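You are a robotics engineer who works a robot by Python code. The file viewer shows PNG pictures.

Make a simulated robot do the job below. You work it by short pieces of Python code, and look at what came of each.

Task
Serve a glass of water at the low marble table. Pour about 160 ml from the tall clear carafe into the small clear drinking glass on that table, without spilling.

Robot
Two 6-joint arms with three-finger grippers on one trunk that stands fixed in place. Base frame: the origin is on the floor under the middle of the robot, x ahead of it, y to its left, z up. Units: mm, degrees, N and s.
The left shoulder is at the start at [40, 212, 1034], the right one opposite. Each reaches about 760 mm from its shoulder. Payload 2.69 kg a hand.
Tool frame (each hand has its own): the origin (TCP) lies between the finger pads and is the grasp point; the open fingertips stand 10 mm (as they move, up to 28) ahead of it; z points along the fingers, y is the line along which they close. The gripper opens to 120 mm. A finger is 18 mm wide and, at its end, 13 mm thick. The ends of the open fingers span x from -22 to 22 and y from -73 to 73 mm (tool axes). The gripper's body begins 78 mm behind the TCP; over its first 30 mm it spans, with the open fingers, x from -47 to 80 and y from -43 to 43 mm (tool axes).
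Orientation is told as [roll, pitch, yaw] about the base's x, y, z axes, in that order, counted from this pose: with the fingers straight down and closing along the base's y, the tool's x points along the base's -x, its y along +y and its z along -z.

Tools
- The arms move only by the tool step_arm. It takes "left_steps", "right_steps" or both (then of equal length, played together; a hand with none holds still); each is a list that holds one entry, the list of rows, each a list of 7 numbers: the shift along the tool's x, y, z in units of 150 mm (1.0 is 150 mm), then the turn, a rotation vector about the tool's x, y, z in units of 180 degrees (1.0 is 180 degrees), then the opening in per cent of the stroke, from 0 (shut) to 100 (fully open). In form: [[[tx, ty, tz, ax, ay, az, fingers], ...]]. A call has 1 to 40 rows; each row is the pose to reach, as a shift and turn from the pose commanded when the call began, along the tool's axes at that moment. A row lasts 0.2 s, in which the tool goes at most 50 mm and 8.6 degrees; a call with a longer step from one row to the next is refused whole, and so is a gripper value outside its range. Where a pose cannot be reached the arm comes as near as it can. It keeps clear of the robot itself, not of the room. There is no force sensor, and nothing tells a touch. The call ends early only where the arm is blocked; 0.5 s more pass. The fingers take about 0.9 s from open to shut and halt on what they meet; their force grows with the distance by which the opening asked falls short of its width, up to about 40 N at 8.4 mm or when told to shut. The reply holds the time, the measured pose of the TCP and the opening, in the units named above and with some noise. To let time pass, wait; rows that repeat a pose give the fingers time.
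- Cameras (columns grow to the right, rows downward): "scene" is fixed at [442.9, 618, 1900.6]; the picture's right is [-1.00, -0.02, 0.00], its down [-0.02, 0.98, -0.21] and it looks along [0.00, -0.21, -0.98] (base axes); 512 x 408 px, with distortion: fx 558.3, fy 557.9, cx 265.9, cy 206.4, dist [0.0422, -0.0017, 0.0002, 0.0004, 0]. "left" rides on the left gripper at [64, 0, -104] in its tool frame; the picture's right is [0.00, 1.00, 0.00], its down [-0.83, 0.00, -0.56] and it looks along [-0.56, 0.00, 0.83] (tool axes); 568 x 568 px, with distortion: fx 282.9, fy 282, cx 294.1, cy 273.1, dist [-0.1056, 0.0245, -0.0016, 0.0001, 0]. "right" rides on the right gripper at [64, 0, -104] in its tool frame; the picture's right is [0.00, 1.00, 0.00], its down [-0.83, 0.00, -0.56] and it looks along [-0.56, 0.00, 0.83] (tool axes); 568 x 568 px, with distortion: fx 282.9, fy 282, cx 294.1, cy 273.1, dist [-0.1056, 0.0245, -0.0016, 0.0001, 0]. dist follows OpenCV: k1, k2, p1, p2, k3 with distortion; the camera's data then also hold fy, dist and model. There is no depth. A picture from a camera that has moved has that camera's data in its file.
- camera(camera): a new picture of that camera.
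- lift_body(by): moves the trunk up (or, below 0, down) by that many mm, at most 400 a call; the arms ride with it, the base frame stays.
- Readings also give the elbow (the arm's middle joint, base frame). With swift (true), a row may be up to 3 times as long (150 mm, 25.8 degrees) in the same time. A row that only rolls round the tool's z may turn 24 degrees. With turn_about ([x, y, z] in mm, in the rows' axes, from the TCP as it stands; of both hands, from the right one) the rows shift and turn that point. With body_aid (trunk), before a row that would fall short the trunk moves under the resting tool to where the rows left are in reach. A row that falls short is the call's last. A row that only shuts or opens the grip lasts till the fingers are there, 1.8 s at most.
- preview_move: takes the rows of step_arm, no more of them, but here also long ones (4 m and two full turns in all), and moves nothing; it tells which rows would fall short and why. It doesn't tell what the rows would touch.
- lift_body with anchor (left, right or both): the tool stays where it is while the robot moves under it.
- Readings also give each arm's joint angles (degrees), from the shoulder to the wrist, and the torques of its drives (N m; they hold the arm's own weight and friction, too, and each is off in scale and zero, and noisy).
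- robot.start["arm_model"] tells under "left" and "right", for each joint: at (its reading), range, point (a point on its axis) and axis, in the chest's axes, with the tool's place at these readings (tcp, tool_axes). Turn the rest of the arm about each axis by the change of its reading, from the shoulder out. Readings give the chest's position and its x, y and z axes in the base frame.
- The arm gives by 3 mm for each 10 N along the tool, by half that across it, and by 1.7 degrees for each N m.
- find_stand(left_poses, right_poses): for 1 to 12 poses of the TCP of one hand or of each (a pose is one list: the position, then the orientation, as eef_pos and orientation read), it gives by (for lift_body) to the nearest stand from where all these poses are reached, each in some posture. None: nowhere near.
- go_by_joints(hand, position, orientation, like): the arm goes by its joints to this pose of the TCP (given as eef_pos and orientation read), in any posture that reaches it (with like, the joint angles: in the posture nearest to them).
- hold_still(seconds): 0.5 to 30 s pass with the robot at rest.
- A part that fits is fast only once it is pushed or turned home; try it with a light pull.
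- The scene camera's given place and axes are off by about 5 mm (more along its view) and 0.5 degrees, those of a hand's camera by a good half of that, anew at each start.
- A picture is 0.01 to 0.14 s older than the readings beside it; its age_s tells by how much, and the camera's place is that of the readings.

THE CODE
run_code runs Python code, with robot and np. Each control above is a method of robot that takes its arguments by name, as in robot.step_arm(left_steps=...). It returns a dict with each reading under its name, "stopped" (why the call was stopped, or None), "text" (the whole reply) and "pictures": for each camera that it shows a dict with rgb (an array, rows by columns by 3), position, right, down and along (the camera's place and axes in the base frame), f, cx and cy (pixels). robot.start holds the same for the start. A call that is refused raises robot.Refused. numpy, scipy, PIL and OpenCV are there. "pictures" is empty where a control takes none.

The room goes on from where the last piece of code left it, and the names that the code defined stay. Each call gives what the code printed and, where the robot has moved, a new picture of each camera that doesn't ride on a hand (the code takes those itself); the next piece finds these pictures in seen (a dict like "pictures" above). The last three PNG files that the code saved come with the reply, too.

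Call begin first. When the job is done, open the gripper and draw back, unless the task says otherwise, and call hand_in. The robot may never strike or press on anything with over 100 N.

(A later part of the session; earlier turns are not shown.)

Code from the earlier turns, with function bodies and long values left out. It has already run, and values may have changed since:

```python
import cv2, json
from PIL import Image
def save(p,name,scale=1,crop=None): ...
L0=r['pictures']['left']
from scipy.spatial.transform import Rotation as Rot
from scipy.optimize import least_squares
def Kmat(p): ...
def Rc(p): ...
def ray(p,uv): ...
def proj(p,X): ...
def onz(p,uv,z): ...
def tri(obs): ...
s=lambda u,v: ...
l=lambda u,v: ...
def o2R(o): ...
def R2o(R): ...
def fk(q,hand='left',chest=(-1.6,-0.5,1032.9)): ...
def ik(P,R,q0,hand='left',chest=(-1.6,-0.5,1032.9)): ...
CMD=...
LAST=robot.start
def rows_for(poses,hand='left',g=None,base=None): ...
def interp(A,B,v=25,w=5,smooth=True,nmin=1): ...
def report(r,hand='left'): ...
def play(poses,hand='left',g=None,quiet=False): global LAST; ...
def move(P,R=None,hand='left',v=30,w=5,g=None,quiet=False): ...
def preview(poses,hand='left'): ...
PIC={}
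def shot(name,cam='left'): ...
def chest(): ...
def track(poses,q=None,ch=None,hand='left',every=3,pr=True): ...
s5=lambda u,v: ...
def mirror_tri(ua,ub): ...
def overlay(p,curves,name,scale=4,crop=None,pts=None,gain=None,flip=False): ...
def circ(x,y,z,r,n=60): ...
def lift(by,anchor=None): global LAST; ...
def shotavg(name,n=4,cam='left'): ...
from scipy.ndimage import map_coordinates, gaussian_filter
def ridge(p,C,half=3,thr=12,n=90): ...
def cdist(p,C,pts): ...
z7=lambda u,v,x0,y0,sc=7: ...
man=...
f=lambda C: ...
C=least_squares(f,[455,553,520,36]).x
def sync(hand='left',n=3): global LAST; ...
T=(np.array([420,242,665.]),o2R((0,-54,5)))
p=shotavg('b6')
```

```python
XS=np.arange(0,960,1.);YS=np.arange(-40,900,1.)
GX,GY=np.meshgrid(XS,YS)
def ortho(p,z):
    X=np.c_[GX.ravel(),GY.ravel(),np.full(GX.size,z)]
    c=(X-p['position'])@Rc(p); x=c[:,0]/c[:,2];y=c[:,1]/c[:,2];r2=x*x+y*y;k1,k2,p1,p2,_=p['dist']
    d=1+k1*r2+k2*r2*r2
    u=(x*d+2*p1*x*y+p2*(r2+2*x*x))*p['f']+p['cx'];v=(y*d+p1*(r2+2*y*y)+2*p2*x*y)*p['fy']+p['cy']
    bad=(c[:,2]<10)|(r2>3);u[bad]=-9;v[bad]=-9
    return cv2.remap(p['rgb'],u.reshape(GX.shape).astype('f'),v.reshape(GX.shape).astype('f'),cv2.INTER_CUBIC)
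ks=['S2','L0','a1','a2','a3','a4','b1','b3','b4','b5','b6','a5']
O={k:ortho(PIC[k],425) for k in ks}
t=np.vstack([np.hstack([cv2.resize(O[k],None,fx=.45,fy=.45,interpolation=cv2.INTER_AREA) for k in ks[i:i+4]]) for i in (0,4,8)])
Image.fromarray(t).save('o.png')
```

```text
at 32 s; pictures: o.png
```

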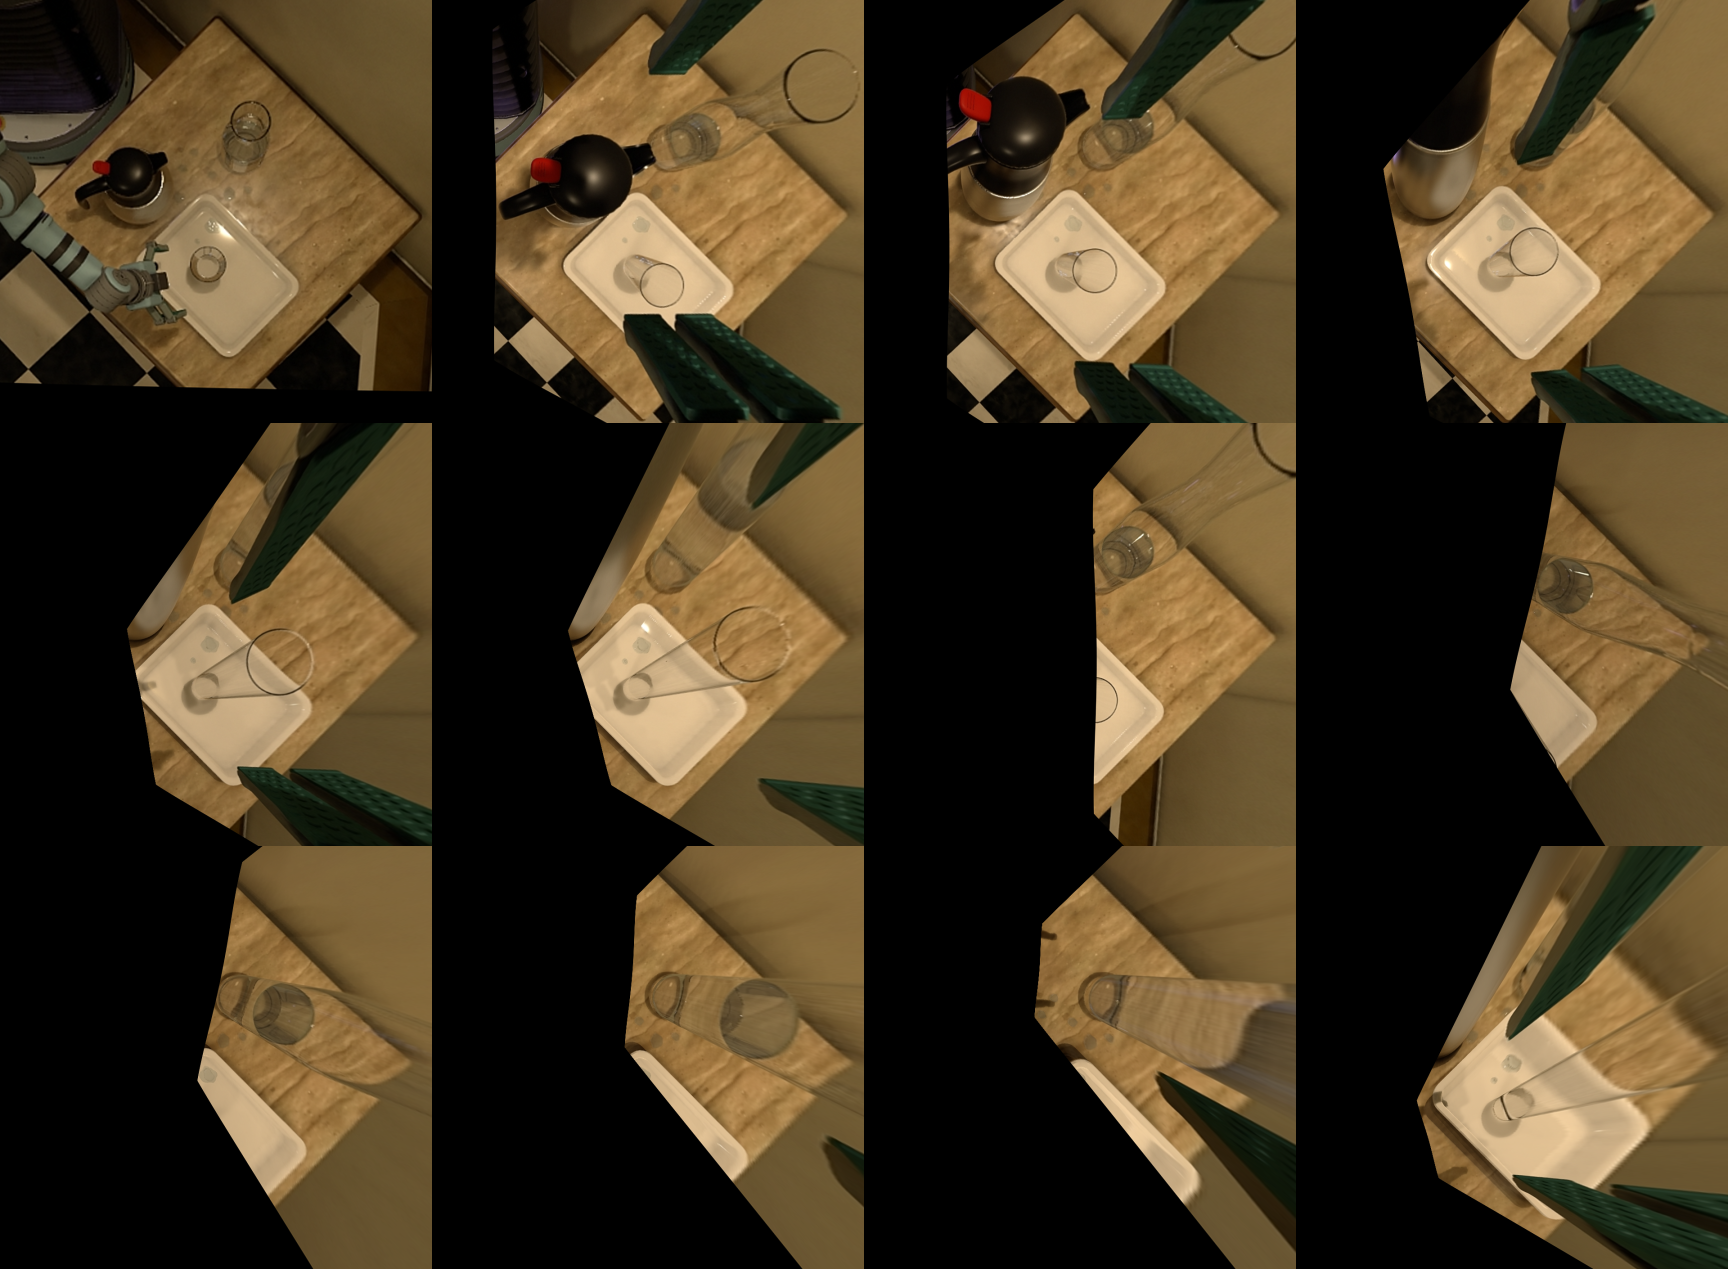

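```python
ks=['S2','L0','a1','a2','a3','a4','a5','b1','b2','b3','b4','b5','b6']
O={k:ortho(PIC[k],425) for k in ks}
def hp(im):
    g=np.log(im.astype('f').mean(2)+5);return (gaussian_filter(g,1.2)-gaussian_filter(g,7)).astype('f')
H={k:hp(O[k]) for k in ks}
def inpoly(x,y,poly): return cv2.pointPolygonTest(np.array(poly,'f'),(float(x),float(y)),True)
TAB=[(478,0),(925,438),(470,885),(25,450)];TRAY=[(445,370),(680,595),(500,770),(275,545)]
def woodmask(k):
    hsv=cv2.cvtColor(O[k],cv2.COLOR_RGB2HSV);return ((hsv[...,2]>70)&(hsv[...,1]>90)&(hsv[...,0]>10)&(hsv[...,0]<24))
WM={k:woodmask(k) for k in ks}
pts=[(x,y) for x in range(60,900,30) for y in range(20,860,30) if inpoly(x,y,TAB)>35 and inpoly(x,y,TRAY)<-35]
MT=[];w=22;sr=16
for i,a in enumerate(ks):
  for b in ks[i+1:]:
    n=0
    for x,y in pts:
        r,c=y+40,x
        if r-w-sr<0 or c-w-sr<0 or c+w+sr>=960 or r+w+sr>=940: continue
        if WM[a][r-w:r+w+1,c-w:c+w+1].mean()<.99 or WM[b][r-w-4:r+w+5,c-w-4:c+w+5].mean()<.99: continue
        m=cv2.matchTemplate(H[b][r-w-sr:r+w+sr+1,c-w-sr:c+w+sr+1],H[a][r-w:r+w+1,c-w:c+w+1],cv2.TM_CCOEFF_NORMED)
        j,k=np.unravel_index(m.argmax(),m.shape)
        if m[j,k]<.72 or j in(0,2*sr) or k in (0,2*sr): continue
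        sub=lambda u,v,z:.5*(u-z)/(u-2*v+z)
        dy=j-sr+sub(m[j-1,k],m[j,k],m[j+1,k]);dx=k-sr+sub(m[j,k-1],m[j,k],m[j,k+1])
        MT.append((a,b,proj(PIC[a],(x,y,425)),proj(PIC[b],(x+dx,y+dy,425))));n+=1
    if n: print(a,b,n,end='; ')
print(len(MT))
CC=least_squares(lambda C:np.concatenate([cdist(PIC[k],C,np.array([l(*a) for a in v])) for k,v in {'L0':[(288,615),(392,628),(335,590),(345,656)],'b2':[(478,203),(609,200),(543,161),(543,244)],'b3':[(507,369),(647,364),(577,350),(577,388)],'b5':[(511,664),(665,670),(587,693),(584,638)]}.items()]),[525,290,685,35]).x
print(CC)
```

```text
S2 L0 84; S2 a1 77; S2 a2 78; S2 a3 54; S2 a4 40; S2 a5 7; S2 b1 60; S2 b2 24; S2 b3 15; S2 b4 24; S2 b5 29; S2 b6 18; L0 a1 83; L0 a2 74; L0 a3 53; L0 a4 33; L0 a5 8; L0 b1 62; L0 b2 24; L0 b3 26; L0 b4 31; L0 b5 35; L0 b6 16; a1 a2 82; a1 a3 59; a1 a4 42; a1 a5 14; a1 b1 71; a1 b2 24; a1 b3 26; a1 b4 33; a1 b5 35; a1 b6 12; a2 a3 59; a2 a4 42; a2 a5 17; a2 b1 65; a2 b2 25; a2 b3 25; a2 b4 27; a2 b5 30; a2 b6 16; a3 a4 34; a3 a5 15; a3 b1 51; a3 b2 18; a3 b3 17; a3 b4 20; a3 b5 24; a3 b6 8; a4 a5 17; a4 b1 35; a4 b2 11; a4 b3 6; a4 b4 12; a4 b5 10; a4 b6 6; a5 b1 2; a5 b5 5; b1 b2 24; b1 b3 28; b1 b4 30; b1 b5 26; b1 b6 5; b2 b3 18; b2 b4 17; b2 b5 20; b2 b6 1; b3 b4 31; b3 b5 24; b3 b6 9; b4 b5 32; b4 b6 15; b5 b6 41; 2271
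[525.1 291.9 679.4  37. ]
at 32 s; pictures: none, as the robot has not moved
```

```python
def adj(p,d):
    q=dict(p);R=Rc(p);q['position']=p['position']+R@d[:3];R=R@Rot.from_rotvec(np.radians(d[3:])).as_matrix();q['right'],q['down'],q['along']=R.T;return q
def fitrim(p,C,thr):
    # per-view local fit so the ridge search starts close
    c=np.array(C,float)
    for half in (5,2.5,1.5):
        pts=ridge(p,c,half,thr)
        if len(pts)<12: return pts
        c[:2]=least_squares(lambda x:cdist(p,[*x,*c[2:]],pts),c[:2],loss='soft_l1',f_scale=.4).x
    return pts[np.abs(cdist(p,c,pts))<.8]
GO={k:fitrim(PIC[k],C if k!='S2' else C+[10,4,0,0],8) for k in ['L0','a1','a2','a3','a4','S2']};GO['a5']=np.array(man['a5'])
CO={k:fitrim(PIC[k],CC if k!='S2' else CC+[10,3,0,0],7) for k in ['L0','b1','b2','b3','S2']}
CO['b5']=np.array([l(*a) for a in [(511,664),(665,670),(587,693),(584,638)]]);CO['b4']=np.array([l(*a) for a in [(578,500),(540,500),(620,499.5)]])
print({k:len(v) for k,v in GO.items()},{k:len(v) for k,v in CO.items()})
from collections import defaultdict
PM=defaultdict(list)
for a,b,u,v in MT: PM[a,b].append(np.r_[u,v])
PM={k:np.array(v) for k,v in PM.items()}
def unpack(x):
    cams={k:(adj(PIC[k],x[6:12]) if k=='S2' else adj(adj(PIC[k],x[:6]),x[21+6*i:27+6*i])) for i,k in enumerate(ks)}
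    return cams,x[12],x[13:17],x[17:21]
def res(x):
    cams,z,Cg,Cc=unpack(x);r=[]
    for (a,b),m in PM.items():
        Xa=onz(cams[a],m[:,:2],z);Xb=onz(cams[b],m[:,2:],z);X=(Xa+Xb)/2
        r+=[((proj(cams[a],X)-m[:,:2])/.6).ravel(),((proj(cams[b],X)-m[:,2:])/.6).ravel()]
    for k,v in GO.items(): r.append(cdist(cams[k],Cg,v)/.6)
    for k,v in CO.items():
        if len(v): r.append(cdist(cams[k],Cc,v)/.6)
    r=np.concatenate(r); r=np.sign(r)*np.sqrt(np.log1p(r*r))
    return np.r_[r,x[:3]/3,x[3:6]/.3,x[6:9]/6,x[9:12]/.5,(x[21:].reshape(-1,6)/[.9,.9,.9,.2,.2,.2]).ravel()]
x0=np.r_[np.zeros(12),425,C,CC,np.zeros(6*len(ks))]
import time;t=time.time()
sol=least_squares(res,x0,max_nfev=15,x_scale='jac');x=sol.x;print(time.time()-t,sol.cost,len(sol.fun))
np.set_printoptions(precision=2)
print('mount',x[:6],'scene',x[6:12],'table',x[12],'glass',x[13:17],'carafe',x[17:21]);print(x[21:].reshape(-1,6))
cov=np.linalg.inv(sol.jac.T@sol.jac);print(np.sqrt(np.diag(cov))[:21])
CAM,ZT,CG,CC=unpack(x);MOUNT=x[:6].copy();SCN=x[6:12].copy()
```

```text
{'L0': 89, 'a1': 88, 'a2': 89, 'a3': 60, 'a4': 41, 'S2': 77, 'a5': 5} {'L0': 78, 'b1': 54, 'b2': 50, 'b3': 37, 'S2': 67, 'b5': 4, 'b4': 3}
70.09515762329102 663.9019965053421 9916
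mount [ 1.33 -1.57  5.49 -0.19  0.07 -0.17] scene [ 7.07  0.74  0.78  0.12  0.11 -0.41] table 428.17275620826166 glass [449.05 550.27 535.04  36.11] carafe [527.92 294.2  678.45  36.22]
[[ 0.    0.   -0.   -0.    0.   -0.  ]
 [-0.    0.28  0.07  0.02  0.06  0.06]
 [ 0.67 -0.46  0.04 -0.   -0.03  0.06]
 [-0.71 -0.28 -0.24  0.16 -0.04  0.08]
 [ 1.01  0.09 -0.37  0.05 -0.01 -0.03]
 [-0.76  0.57  0.2   0.06  0.02  0.1 ]
 [-0.36 -0.97  1.18 -0.03 -0.01  0.07]
 [ 0.58  0.85 -0.42  0.01  0.04  0.08]
 [ 0.21 -0.78  0.62  0.09  0.06 -0.05]
 [-0.86  0.95 -0.4  -0.12 -0.02 -0.07]
 [-0.27 -0.64  0.15 -0.19  0.03 -0.27]
 [ 0.45  0.1   0.17 -0.02  0.03 -0.07]
 [ 0.16  0.15 -0.5  -0.11 -0.11 -0.04]]
[2.   0.96 0.96 0.06 0.11 0.07 2.33 2.55 2.16 0.08 0.1  0.11 1.1  0.88 1.79 0.99 0.08 0.86 1.76 0.94 0.1 ]
at 32 s; pictures: none, as the robot has not moved
```

```python
def sideview(p,C,z0,z1,rmax,sc=6,gain=.3,grid=10):
    d=np.array([C[0],C[1]])-p['position'][:2];D=np.linalg.norm(d);d/=D;n=np.array([-d[1],d[0]])
    rr,zz=np.meshgrid(np.arange(-rmax,rmax,1/sc),np.arange(z1,z0,-1/sc))
    sn=rr/D;X=np.stack([C[0]+rr*(np.sqrt(1-sn**2)*n[0]-sn*d[0]),C[1]+rr*(np.sqrt(1-sn**2)*n[1]-sn*d[1]),zz],-1).reshape(-1,3)
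    uv=fproj(p,X).reshape(*rr.shape,2).astype('f')
    im=cv2.remap(p['rgb'],uv[...,0],uv[...,1],cv2.INTER_CUBIC)
    raw=im.copy()
    lo,hi=np.percentile(im,[gain,100-gain]);im=np.clip((im-lo)/(hi-lo)*255,0,255).astype(np.uint8)
    for z in np.arange(np.ceil(z0/grid)*grid,z1,grid):
        v=int((z1-z)*sc);cv2.line(im,(0,v),(14,v),(0,255,255),1);cv2.putText(im,str(int(z)),(16,v+4),0,.4,(0,255,255),1)
        for r in np.arange(-(rmax//10)*10,rmax,10): cv2.circle(im,(int((r+rmax)*sc),v),1,(0,255,255),-1)
    return im,raw
def fproj(p,X):
    c=(X-p['position'])@Rc(p); x=c[:,0]/c[:,2];y=c[:,1]/c[:,2];r2=x*x+y*y;k1,k2,p1,p2,_=p['dist'];d=1+k1*r2+k2*r2*r2
    return np.c_[(x*d+2*p1*x*y+p2*(r2+2*x*x))*p['f']+p['cx'],(y*d+p1*(r2+2*y*y)+2*p2*x*y)*p['fy']+p['cy']]
ims=[sideview(CAM[k],CC,410,690,60,sc=4.5)[0] for k in('b6','b5','b4')]
Image.fromarray(np.hstack(ims)).save('c.png')
ims=[sideview(CAM[k],CG,415,545,45,sc=9)[0] for k in('a5','a4')]
Image.fromarray(np.hstack(ims)).save('g.png')
print([CAM[k]['position'] for k in ('b6','b5','b4','a5','a4')])
```

```text
[array([303.67, 233.51, 527.86]), array([303.63, 233.35, 592.49]), array([294.52, 203.68, 676.88]), array([239.99, 628.55, 521.6 ]), array([239.24, 628.71, 622.4 ])]
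at 32 s; pictures: c.png, g.png
```

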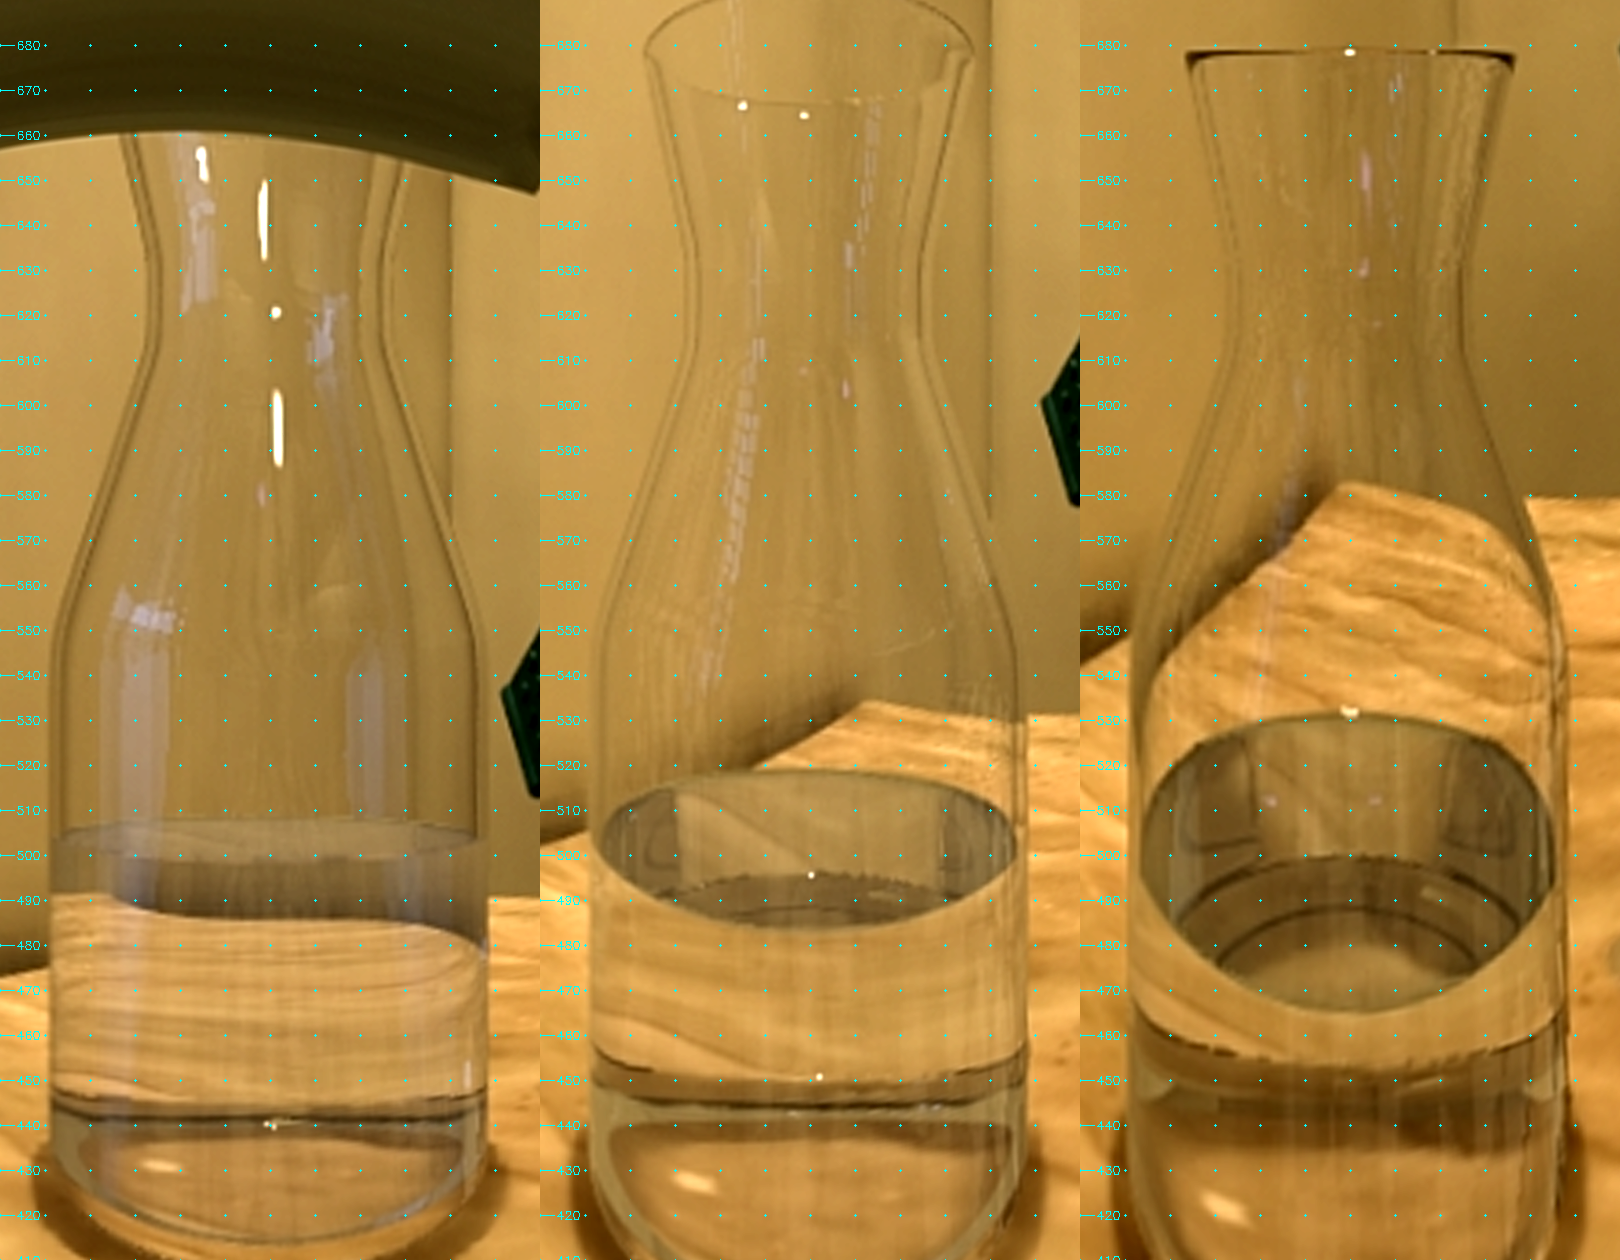

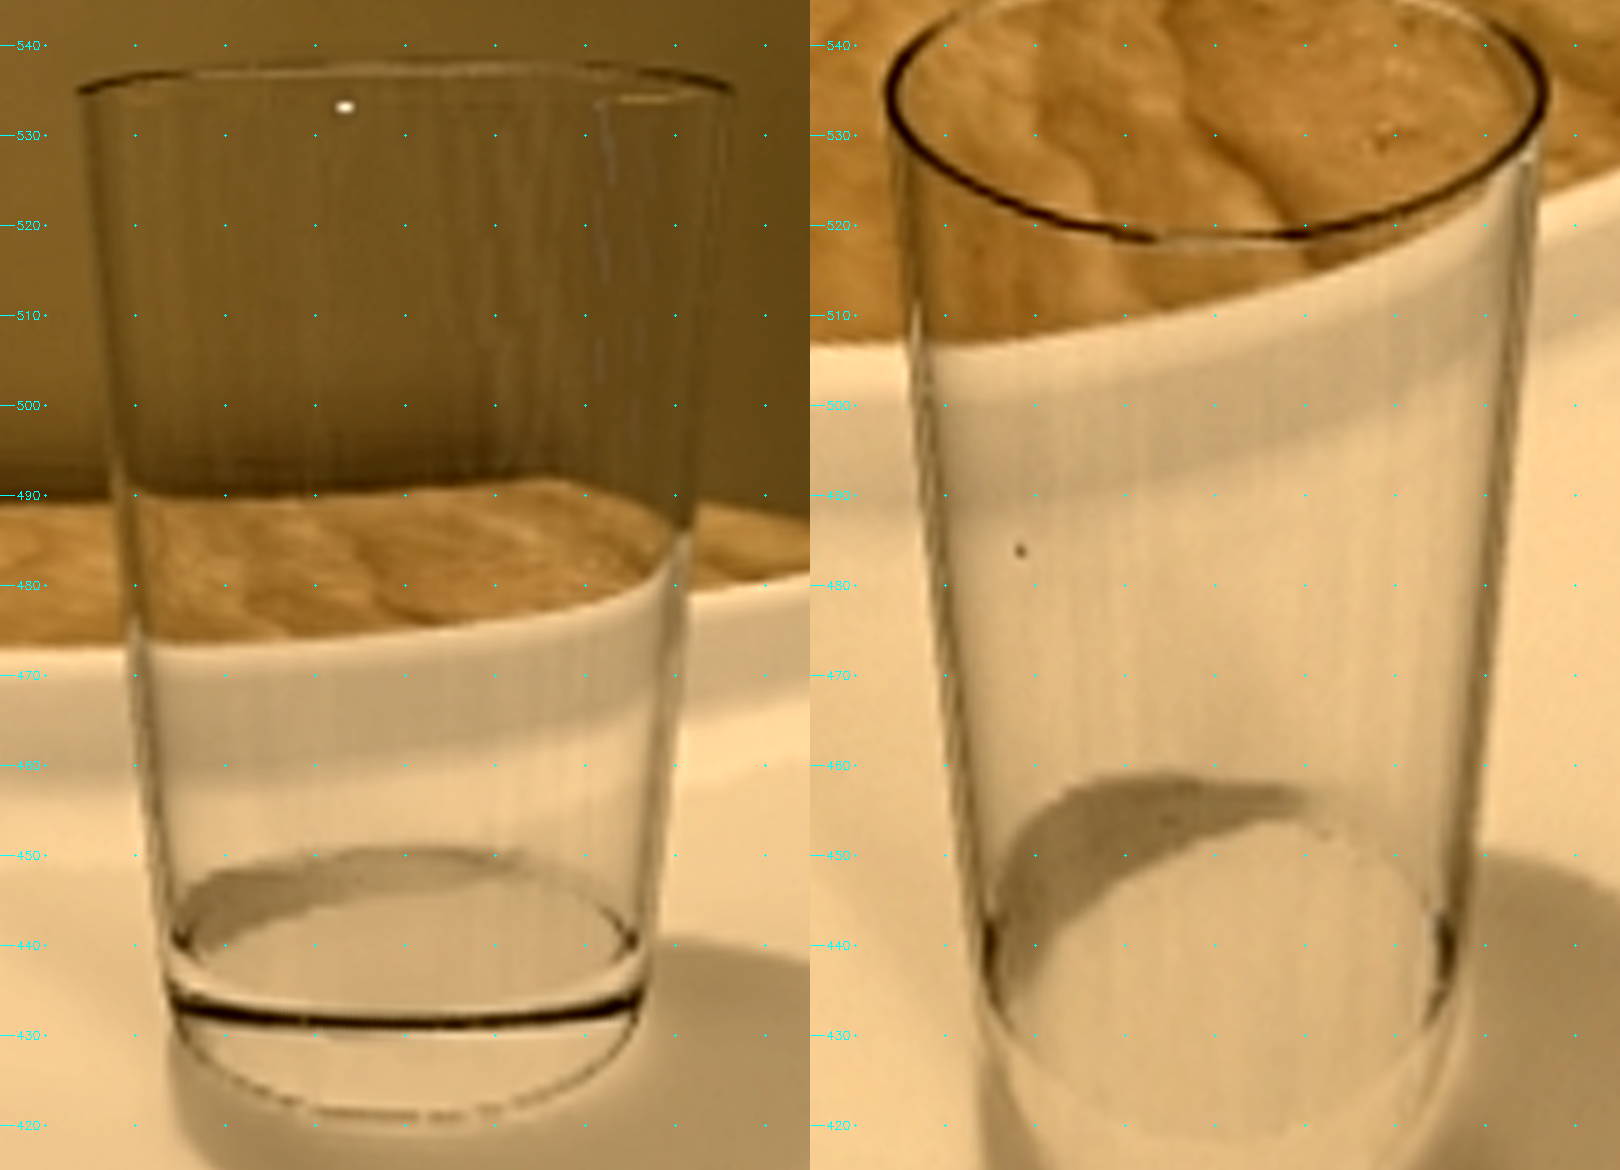

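```python
np.set_printoptions(precision=1)
print('red tip',tri([(CAM['L0'],l(415,118)),(CAM['a1'],l(75,55)),(CAM['S2'],s5(533,286))]))
print('spout tip',tri([(CAM['L0'],l(405,410)),(CAM['a1'],l(198,380)),(CAM['S2'],s5(230,243))]))
print('lid',tri([(CAM['L0'],l(443,270)),(CAM['a1'],l(198,225)),(CAM['S2'],s5(385,300))]))
TH=(297,383)
cur=[circ(*TH,430,70),circ(*TH,480,76),circ(*TH,570,65),circ(*TH,660,50)]
a=overlay(CAM['S2'],cur,None,6,(280,185,390,275));b=overlay(CAM['a1'],cur,None,2,(0,0,300,270));c=overlay(CAM['a2'],cur,None,2,(0,0,200,270))
Image.fromarray(np.hstack([a,b,c])).save('t.png')
# carafe volume model (h above its base)
PROF=np.array([(435,43),(438,46.1),(543,46.1),(550,45.3),(560,42.8),(570,39.4),(580,35.8),(590,32),(600,28.3),(610,25),(615,24.2),(630,24.4),(640,26),(650,28.2),(660,30.4),(670,32.6),(678.5,34.5)])-[428,0]
hh=np.arange(7.25,250.5,.5);rr=np.interp(hh,*PROF.T)
def vol(th,lev):
    t=np.radians(th);u=np.clip((lev-hh*np.cos(t))/max(np.sin(t),1e-6)/rr,-1,1)
    A=rr**2*(np.pi-np.arccos(u)+u*np.sqrt(1-u*u));return A.sum()*.5/1000
def keep(th,mode):
    t=np.radians(th);low=hh*np.cos(t)-rr*np.sin(t)
    return vol(th,low[-1] if mode=='lip' else low[hh>150].max())
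V0=vol(0.001,503.5-428);print('V0',V0)
for th in range(64,92,2): print(th,round(V0-keep(th,'lip')),round(V0-keep(th,'neck')))
```

```text
red tip (array([238.7, 378.2, 687.1]), [array([ 0.2, -0. ]), array([0., 0.]), array([ 0., -0.])])
spout tip (array([370.3, 355.9, 658.5]), [array([-0.5,  0.6]), array([1.8, 0.3]), array([ 0.5, -0.3])])
lid (array([298.5, 379.8, 651.9]), [array([-1.3, -0.3]), array([2.3, 2.6]), array([0.8, 0.1])])
V0 456.0263584778373
64 -501 -501
66 -465 -465
68 -421 -421
70 -367 -367
72 -299 -299
74 -220 -220
76 -136 -136
78 -50 -54
80 35 10
82 118 71
84 197 128
86 270 183
88 337 236
90 394 282
at 32 s; pictures: t.png
```

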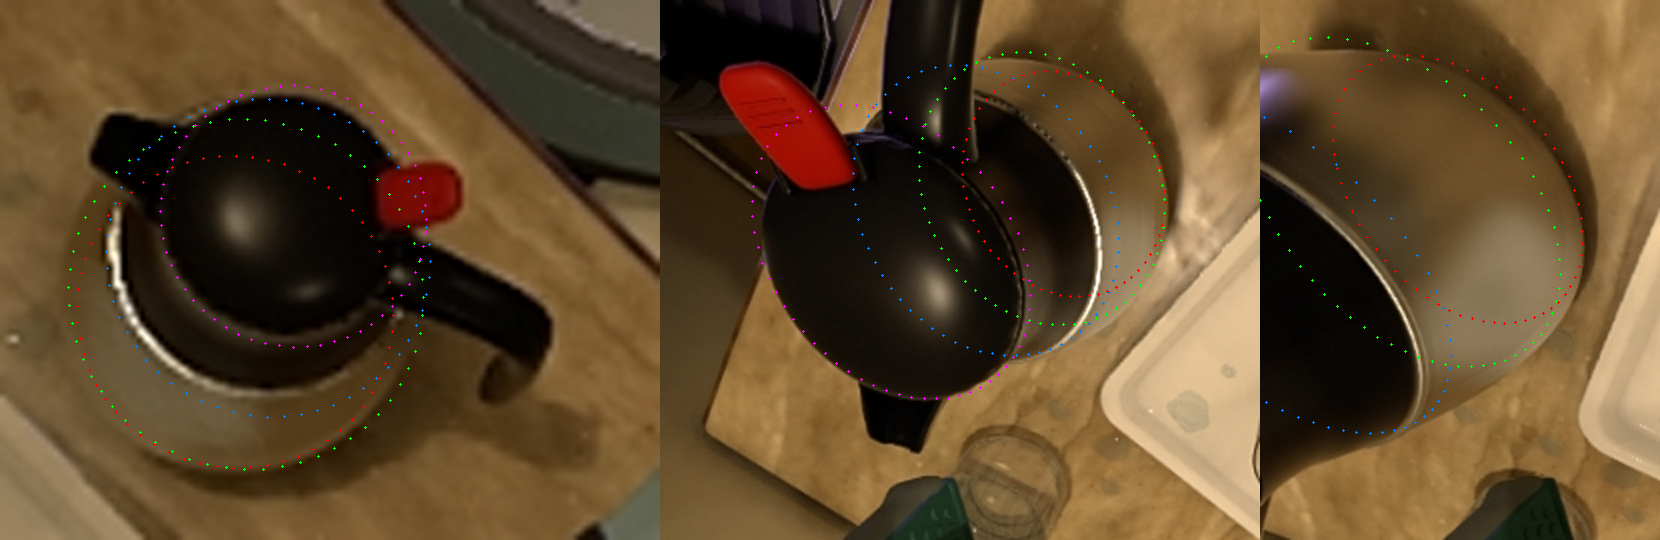

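```python
HG=92.;HL=250.3;RL=35.5
def Rz(a): return Rot.from_euler('z',a,degrees=True).as_matrix()
def pourpose(alpha,theta,beta,phi,back=14,zl=550,side=1):
    # mouth points to azimuth alpha; upright tool yaw = alpha - side*(90-beta)
    m=np.array([np.cos(np.radians(alpha)),np.sin(np.radians(alpha)),0]);ax=np.cross([0,0,1],m)
    T=Rot.from_rotvec(ax*np.radians(theta)).as_matrix()
    R=T@o2R((0,-90+phi,alpha-side*(90-beta)))
    lip=np.array([CG[0],CG[1],zl])-back*m
    return lip-T@(np.array([0,0,HL-HG])+RL*m),R
def thd(X):
    X=np.atleast_2d(X);r=np.linalg.norm(X[:,:2]-TH,axis=1)
    zz=np.arange(428,691,4.);R_=np.interp(zz,[428,490,570,660,690],[76,76,65,50,35])
    d=np.sqrt(np.maximum(r[:,None]-R_,0)**2+(X[:,2:]-zz)**2).min(1)
    for c,rad in [((365,357,655),16),((345,365,645),20),((240,378,685),15),((195,420,630),15),((190,422,580),15),((220,410,650),15)]: d=np.minimum(d,np.linalg.norm(X-c,axis=1)-rad)
    return d
def clear(q,ch):
    P,R,pts=fk(q,chest=(-1.6,-.5,ch));u=np.linspace(0,1,8)[:,None]
    parts={'elb':(pts[3:4],50),'fore':(pts[4]+u*(pts[5]-pts[4]),35),'wr':(pts[5:7],46),'hand':(P+np.array([[x,y,z] for x in(-47,80) for y in(-43,43) for z in (-78,-120)]+[[x,y,z] for x in(-22,22) for y in(-85,85) for z in(-40,15)])@R.T,0)}
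    th={k:round(float(thd(v).min()-r)) for k,(v,r) in parts.items()}
    wall=min(float(((492-(v[:,0]-v[:,1]))/1.414).min()-r) for v,r in parts.values());tab=min(float(v[:,2].min()-r-428) for v,r in parts.values())
    return th,round(wall),round(tab)
q0=np.array(LAST['left_joint angles'])
for ch in (875,930):
 for phi in (0,15):
  for alpha in (130,140,150):
   for beta in (0,15,30):
    P,R=pourpose(alpha,83,beta,phi);q,e=ik(P,R,[10,5,0,70,-70,-40,0],chest=(-1.6,-.5,ch))
    if e<1: print(ch,phi,alpha,beta,P,q,clear(q,ch))
```

```text
875 0 130 15 [561.8 415.9 565.9] [ 20.    9.7   0.   78.6 -50.1 -46.1 144.4] ({'elb': 72, 'fore': 19, 'wr': 35, 'hand': 70}, 164, 50)
875 0 130 30 [561.8 415.9 565.9] [ 25.9  11.6   0.   81.6 -30.2 -62.5 128.2] ({'elb': 50, 'fore': 14, 'wr': 35, 'hand': 79}, 160, 55)
875 0 140 15 [583.4 437.5 565.9] [ 31.3   7.7   0.   60.6 -62.1 -50.5 157.2] ({'elb': 52, 'fore': 30, 'wr': 65, 'hand': 101}, 148, 50)
875 0 140 30 [583.4 437.5 565.9] [ 36.4   9.7   0.   63.7 -40.4 -62.5 139.7] ({'elb': 37, 'fore': 25, 'wr': 69, 'hand': 105}, 147, 55)
875 0 150 30 [601.  462.5 565.9] [ 51.7   9.    0.   34.4 -51.7 -59.5 157.2] ({'elb': 44, 'fore': 39, 'wr': 105, 'hand': 133}, 138, 55)
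875 15 130 15 [561.8 415.9 565.9] [ 14.1  19.    0.   85.4 -25.  -35.8 132. ] ({'elb': 65, 'fore': -29, 'wr': -17, 'hand': 64}, 187, 51)
875 15 130 30 [561.8 415.9 565.9] [ 20.   21.3   0.   88.2  -6.3 -55.  121.2] ({'elb': 44, 'fore': -33, 'wr': -17, 'hand': 70}, 183, 57)
875 15 140 15 [583.4 437.5 565.9] [ 22.9  15.1   0.   73.6 -39.6 -39.4 143.2] ({'elb': 49, 'fore': -14, 'wr': 9, 'hand': 89}, 173, 51)
875 15 140 30 [583.4 437.5 565.9] [ 28.3  17.4   0.   76.3 -18.2 -55.5 129.7] ({'elb': 28, 'fore': -20, 'wr': 16, 'hand': 96}, 173, 57)
875 15 150 15 [601.  462.5 565.9] [ 33.2  12.7   0.   57.1 -53.9 -42.6 157. ] ({'elb': 31, 'fore': 1, 'wr': 43, 'hand': 115}, 165, 51)
875 15 150 30 [601.  462.5 565.9] [ 37.8  15.1   0.   60.3 -29.8 -54.6 140.7] ({'elb': 15, 'fore': -6, 'wr': 51, 'hand': 122}, 166, 57)
930 0 130 15 [561.8 415.9 565.9] [ 21.    8.5   0.   64.1 -64.1 -38.9 161.5] ({'elb': 79, 'fore': 25, 'wr': 35, 'hand': 70}, 164, 50)
930 0 130 30 [561.8 415.9 565.9] [ 24.8  10.3   0.   70.3 -36.  -52.4 136.7] ({'elb': 62, 'fore': 23, 'wr': 35, 'hand': 79}, 160, 55)
930 0 140 30 [583.4 437.5 565.9] [ 37.2   8.7   0.   49.3 -47.5 -52.9 151.3] ({'elb': 57, 'fore': 36, 'wr': 69, 'hand': 105}, 147, 55)
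930 15 130 0 [561.8 415.9 565.9] [16.1 14.4  0.  56.8 65.6 22.  34.7] ({'elb': 71, 'fore': -27, 'wr': -22, 'hand': 65}, 191, 51)
930 15 130 15 [561.8 415.9 565.9] [ 14.7  16.3   0.   72.1 -39.9 -25.1 146.2] ({'elb': 70, 'fore': -23, 'wr': -17, 'hand': 64}, 187, 51)
930 15 130 30 [561.8 415.9 565.9] [ 18.7  18.7   0.   77.6 -11.  -43.5 124.6] ({'elb': 48, 'fore': -24, 'wr': -17, 'hand': 70}, 183, 57)
930 15 140 15 [583.4 437.5 565.9] [ 24.3  13.2   0.   58.5 -56.7 -30.5 161.7] ({'elb': 51, 'fore': -4, 'wr': 9, 'hand': 89}, 173, 51)
930 15 140 30 [583.4 437.5 565.9] [ 27.6  15.6   0.   64.6 -24.3 -44.3 136.5] ({'elb': 35, 'fore': -8, 'wr': 16, 'hand': 96}, 173, 57)
930 15 150 30 [601.  462.5 565.9] [ 39.1  13.6   0.   45.  -38.6 -43.3 151.9] ({'elb': 40, 'fore': 8, 'wr': 51, 'hand': 122}, 166, 57)
at 32 s; pictures: none, as the robot has not moved
```

```python
for ch in (875,950):
 for phi in (0,10):
  for alpha in (-45,-55,-65):
   for beta in (0,15,30):
    P,R=pourpose(alpha,83,beta,phi,side=-1);q,e=ik(P,R,[-20,50,0,70,-70,-40,0],chest=(-1.6,-.5,ch))
    if e<1: print(ch,phi,alpha,beta,P,q,clear(q,ch))
print()
for ch in (875,):
 for phi in (0,5,10):
  for yaw in (10,15,20,25,30):
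    R=o2R((0,-90+phi,yaw))
    for back in (80,0):
        P=np.array([CC[0],CC[1],520])-back*np.array([np.cos(np.radians(yaw)),np.sin(np.radians(yaw)),0]);q,e=ik(P,R,[0,0,0,90,-70,-30,70],chest=(-1.6,-.5,ch))
        print(phi,yaw,back,q,round(e,1),clear(q,ch))
```

```text
875 0 -45 0 [325.  674.3 565.9] [-25.9  54.2   0.   75.8 -71.2 -44.5  58.9] ({'elb': 158, 'fore': 50, 'wr': 39, 'hand': 99}, 543, 51)
875 0 -45 15 [325.  674.3 565.9] [-41.   71.8   0.   86.8 -42.6 -43.1  53.9] ({'elb': 196, 'fore': 62, 'wr': 51, 'hand': 103}, 546, 50)
875 0 -55 0 [348.4 694.  565.9] [ -18.5   54.7    0.    60.1 -101.7  -33.7   88.2] ({'elb': 136, 'fore': 89, 'wr': 87, 'hand': 129}, 555, 51)
875 0 -55 15 [348.4 694.  565.9] [-32.4  68.7   0.   72.1 -70.4 -24.7  73.8] ({'elb': 180, 'fore': 107, 'wr': 99, 'hand': 133}, 559, 50)
875 0 -65 0 [374.9 709.3 565.9] [   1.5   52.3    0.    31.4 -158.   -39.6  134.2] ({'elb': 78, 'fore': 89, 'wr': 134, 'hand': 157}, 549, 51)
875 0 -65 15 [374.9 709.3 565.9] [ -13.3   62.7    0.    50.7 -156.7  -19.6  145. ] ({'elb': 135, 'fore': 126, 'wr': 145, 'hand': 162}, 557, 50)
875 0 -65 30 [374.9 709.3 565.9] [-15.5  70.7   0.   54.3 -32.7  15.5  27. ] ({'elb': 158, 'fore': 150, 'wr': 164, 'hand': 171}, 552, 55)
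875 10 -45 0 [325.  674.3 565.9] [-20.8  51.1   0.   79.8 -57.7 -51.1  41.5] ({'elb': 142, 'fore': 20, 'wr': 12, 'hand': 92}, 511, 51)
875 10 -45 15 [325.  674.3 565.9] [-31.5  66.3   0.   90.3 -28.4 -51.1  32.3] ({'elb': 177, 'fore': 34, 'wr': 23, 'hand': 93}, 518, 51)
875 10 -55 0 [348.4 694.  565.9] [-17.7  53.3   0.   68.2 -74.1 -36.9  59.4] ({'elb': 133, 'fore': 59, 'wr': 56, 'hand': 118}, 541, 51)
875 10 -55 15 [348.4 694.  565.9] [-28.9  67.1   0.   79.1 -39.6 -33.   40.7] ({'elb': 172, 'fore': 76, 'wr': 67, 'hand': 121}, 544, 51)
875 10 -55 30 [348.4 694.  565.9] [-48.3  89.4   0.   81.8 -17.  -28.7  47.4] ({'elb': 211, 'fore': 104, 'wr': 93, 'hand': 128}, 548, 56)
875 10 -65 0 [374.9 709.3 565.9] [  -7.6   52.9    0.    50.6 -116.3  -27.6   97.5] ({'elb': 103, 'fore': 84, 'wr': 100, 'hand': 143}, 547, 51)
875 10 -65 15 [374.9 709.3 565.9] [-18.2  63.9   0.   63.6 -76.7 -13.3  68.3] ({'elb': 147, 'fore': 106, 'wr': 112, 'hand': 147}, 552, 51)
875 10 -65 30 [374.9 709.3 565.9] [-21.1  73.2   0.   66.5  30.7  -8.  -31.6] ({'elb': 171, 'fore': 133, 'wr': 134, 'hand': 155}, 550, 56)
950 0 -45 0 [325.  674.3 565.9] [  -8.6   40.5    0.    48.1 -107.   -39.4   82.4] ({'elb': 125, 'fore': 43, 'wr': 39, 'hand': 99}, 543, 51)
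950 0 -45 15 [325.  674.3 565.9] [-20.5  50.6   0.   67.3 -67.3 -27.4  54.1] ({'elb': 174, 'fore': 61, 'wr': 51, 'hand': 103}, 546, 50)
950 0 -45 30 [325.  674.3 565.9] [-26.8  61.8   0.   74.6 -22.5 -21.4  23.5] ({'elb': 207, 'fore': 87, 'wr': 76, 'hand': 112}, 549, 55)
950 0 -55 15 [348.4 694.  565.9] [ -10.2   50.8    0.    48.3 -129.2  -18.8  110. ] ({'elb': 145, 'fore': 94, 'wr': 99, 'hand': 133}, 559, 50)
950 0 -55 30 [348.4 694.  565.9] [-15.3  59.5   0.   57.2 -43.8   1.3  33.3] ({'elb': 178, 'fore': 124, 'wr': 121, 'hand': 142}, 562, 55)
950 0 -65 30 [374.9 709.3 565.9] [ 14.9  54.5   0.   19.6 -43.6  33.4   4.7] ({'elb': 119, 'fore': 119, 'wr': 164, 'hand': 171}, 539, 55)
950 10 -45 0 [325.  674.3 565.9] [ -7.   38.4   0.   54.2 -86.1 -42.4  60. ] ({'elb': 117, 'fore': 13, 'wr': 12, 'hand': 92}, 511, 51)
950 10 -45 15 [325.  674.3 565.9] [-16.5  47.8   0.   71.6 -47.3 -37.2  30.4] ({'elb': 158, 'fore': 31, 'wr': 23, 'hand': 93}, 518, 51)
950 10 -45 30 [325.  674.3 565.9] [-20.7  58.2   0.   78.6 -10.8 -36.6   6.2] ({'elb': 187, 'fore': 66, 'wr': 55, 'hand': 101}, 524, 56)
950 10 -55 0 [348.4 694.  565.9] [   1.7   40.4    0.    35.2 -120.   -36.1   92.5] ({'elb': 93, 'fore': 40, 'wr': 56, 'hand': 118}, 531, 51)
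950 10 -55 15 [348.4 694.  565.9] [-11.2  49.5   0.   58.1 -71.2 -20.2  51.5] ({'elb': 145, 'fore': 67, 'wr': 67, 'hand': 121}, 544, 51)
950 10 -55 30 [348.4 694.  565.9] [-14.7  58.2   0.   65.6  -4.5 -17.7  -7.4] ({'elb': 174, 'fore': 99, 'wr': 93, 'hand': 128}, 548, 56)
950 10 -65 15 [374.9 709.3 565.9] [   3.5   48.9    0.    34.3 -160.7  -18.7  130.9] ({'elb': 110, 'fore': 82, 'wr': 112, 'hand': 147}, 549, 51)
950 10 -65 30 [374.9 709.3 565.9] [ -0.8  55.8   0.   46.  -78.4   9.   52.3] ({'elb': 141, 'fore': 116, 'wr': 134, 'hand': 155}, 550, 56)

0 10 80 [ -12.9    5.8    0.    93.9 -124.8  -13.7  131.3] 0.0 ({'elb': 197, 'fore': 48, 'wr': 13, 'hand': 9}, 150, 12)
0 10 0 [   2.7    6.9    0.    77.9 -130.1  -12.6  137.8] 0.0 ({'elb': 142, 'fore': 20, 'wr': 9, 'hand': 49}, 104, 12)
0 15 80 [ -11.8    0.9    0.    93.3 -117.8  -17.2  119.8] 0.0 ({'elb': 211, 'fore': 69, 'wr': 34, 'hand': 25}, 142, 12)
0 15 0 [   3.4    4.     0.    77.5 -118.   -16.7  123.1] 0.0 ({'elb': 147, 'fore': 39, 'wr': 28, 'hand': 54}, 102, 12)
0 20 80 [ -10.3   -3.7    0.    91.9 -115.7  -21.5  113.5] 0.0 ({'elb': 224, 'fore': 90, 'wr': 54, 'hand': 27}, 133, 12)
0 20 0 [   4.6    1.1    0.    76.3 -112.7  -21.7  115.4] 0.0 ({'elb': 151, 'fore': 57, 'wr': 45, 'hand': 61}, 99, 12)
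0 25 80 [  -8.3   -7.9    0.    89.5 -116.   -26.5  110.1] 0.0 ({'elb': 230, 'fore': 111, 'wr': 74, 'hand': 31}, 125, 12)
0 25 0 [   6.1   -1.5    0.    74.4 -110.7  -27.   111.3] 0.0 ({'elb': 154, 'fore': 75, 'wr': 59, 'hand': 69}, 98, 12)
0 30 80 [  -5.8  -11.5    0.    86.1 -117.3  -32.1  108.3] 0.0 ({'elb': 232, 'fore': 132, 'wr': 93, 'hand': 38}, 117, 12)
0 30 0 [   8.1   -4.     0.    71.7 -110.3  -32.7  109.1] 0.0 ({'elb': 156, 'fore': 91, 'wr': 74, 'hand': 78}, 97, 12)
5 10 80 [-13.6   6.3   0.   99.1 -80.8 -11.   87.8] 0.0 ({'elb': 198, 'fore': 50, 'wr': 15, 'hand': 9}, 149, 19)
5 10 0 [  1.9   7.4   0.   83.5 -79.4  -9.1  87.6] 0.0 ({'elb': 142, 'fore': 23, 'wr': 12, 'hand': 44}, 103, 19)
5 15 80 [-12.5   1.1   0.   98.6 -84.1 -15.2  86.4] 0.0 ({'elb': 213, 'fore': 71, 'wr': 36, 'hand': 24}, 141, 19)
5 15 0 [  2.7   4.3   0.   83.1 -82.2 -14.5  87.6] 0.0 ({'elb': 149, 'fore': 41, 'wr': 31, 'hand': 50}, 101, 19)
5 20 80 [-11.   -3.9   0.   97.1 -89.6 -19.5  87.3] 0.0 ({'elb': 227, 'fore': 92, 'wr': 56, 'hand': 26}, 132, 19)
5 20 0 [  3.8   1.2   0.   81.9 -85.8 -19.8  88.7] 0.0 ({'elb': 154, 'fore': 59, 'wr': 47, 'hand': 58}, 98, 19)
5 25 80 [ -9.   -8.4   0.   94.8 -95.6 -24.2  89.3] 0.0 ({'elb': 234, 'fore': 114, 'wr': 75, 'hand': 31}, 124, 19)
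5 25 0 [  5.3  -1.6   0.   80.1 -89.6 -25.2  90.2] 0.0 ({'elb': 157, 'fore': 77, 'wr': 61, 'hand': 66}, 97, 19)
5 30 80 [  -6.6  -12.3    0.    91.5 -101.1  -29.6   91.5] 0.0 ({'elb': 238, 'fore': 134, 'wr': 95, 'hand': 38}, 117, 19)
5 30 0 [  7.2  -4.2   0.   77.5 -93.2 -30.8  91.9] 0.0 ({'elb': 160, 'fore': 93, 'wr': 76, 'hand': 76}, 96, 19)
10 10 80 [-13.7   6.8   0.  103.8 -42.2 -15.3  49.8] 0.0 ({'elb': 197, 'fore': 51, 'wr': 17, 'hand': 9}, 148, 27)
10 10 0 [  1.8   7.9   0.   88.1 -36.1 -13.9  44.8] 0.0 ({'elb': 140, 'fore': 25, 'wr': 14, 'hand': 40}, 102, 27)
10 15 80 [-12.5   1.3   0.  103.2 -53.3 -18.6  55.8] 0.0 ({'elb': 213, 'fore': 72, 'wr': 37, 'hand': 24}, 140, 27)
10 15 0 [  2.6   4.6   0.   87.7 -50.  -18.   55.9] 0.0 ({'elb': 148, 'fore': 43, 'wr': 33, 'hand': 47}, 100, 27)
10 20 80 [-11.   -4.    0.  101.8 -64.1 -21.9  61.7] 0.0 ({'elb': 228, 'fore': 94, 'wr': 57, 'hand': 26}, 132, 27)
10 20 0 [  3.7   1.5   0.   86.6 -60.4 -22.4  63.6] 0.0 ({'elb': 153, 'fore': 61, 'wr': 49, 'hand': 55}, 98, 27)
10 25 80 [ -9.1  -8.7   0.   99.5 -74.4 -25.6  67.8] 0.0 ({'elb': 236, 'fore': 115, 'wr': 77, 'hand': 31}, 124, 27)
10 25 0 [  5.2  -1.5   0.   84.9 -68.9 -27.   69.6] 0.0 ({'elb': 157, 'fore': 78, 'wr': 63, 'hand': 65}, 96, 27)
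10 30 80 [ -6.8 -12.9   0.   96.3 -83.7 -29.9  73.6] 0.0 ({'elb': 240, 'fore': 136, 'wr': 96, 'hand': 38}, 116, 27)
10 30 0 [  7.   -4.2   0.   82.4 -75.9 -31.8  74.7] 0.0 ({'elb': 160, 'fore': 94, 'wr': 77, 'hand': 75}, 96, 27)
at 32 s; pictures: none, as the robot has not moved
```

```python
RCT=np.array([[0,1,0],[-.8305,0,-.557],[-.557,0,.8305]]).T
def camat(P,R):
    p=dict(L0);p['position']=P+R@[64,0,-104];p['right'],p['down'],p['along']=(R@RCT).T;return adj(p,MOUNT)
def gl_r(z): return 25.6+(z-441.5)*.102
HG=95.
ims=[]
for side,alpha,beta,phi in [(1,140,15,0),(1,140,30,5),(-1,-52,10,0),(-1,-52,10,8),(-1,-52,25,8),(-1,-52,25,0)]:
    P,R=pourpose(alpha,83,beta,phi,side=side);c=camat(P,R);c['rgb']=PIC['b2']['rgb']
    Ru=o2R((0,-90+phi,0));ax=R@Ru.T
    car=np.vstack([(circ(0,0,h-HG,np.interp(h,*PROF.T)+2.6,40))@ax.T+P for h in (120,150,180,210,250)])
    ims.append(overlay(c,[circ(*CG),circ(CG[0],CG[1],503,gl_r(503)),circ(CG[0],CG[1],441,26),car],None,1,(0,130,568,530)))
Image.fromarray(np.vstack([np.hstack(ims[:3]),np.hstack(ims[3:])])).save('v.png')
```

```text
at 32 s; pictures: v.png
```

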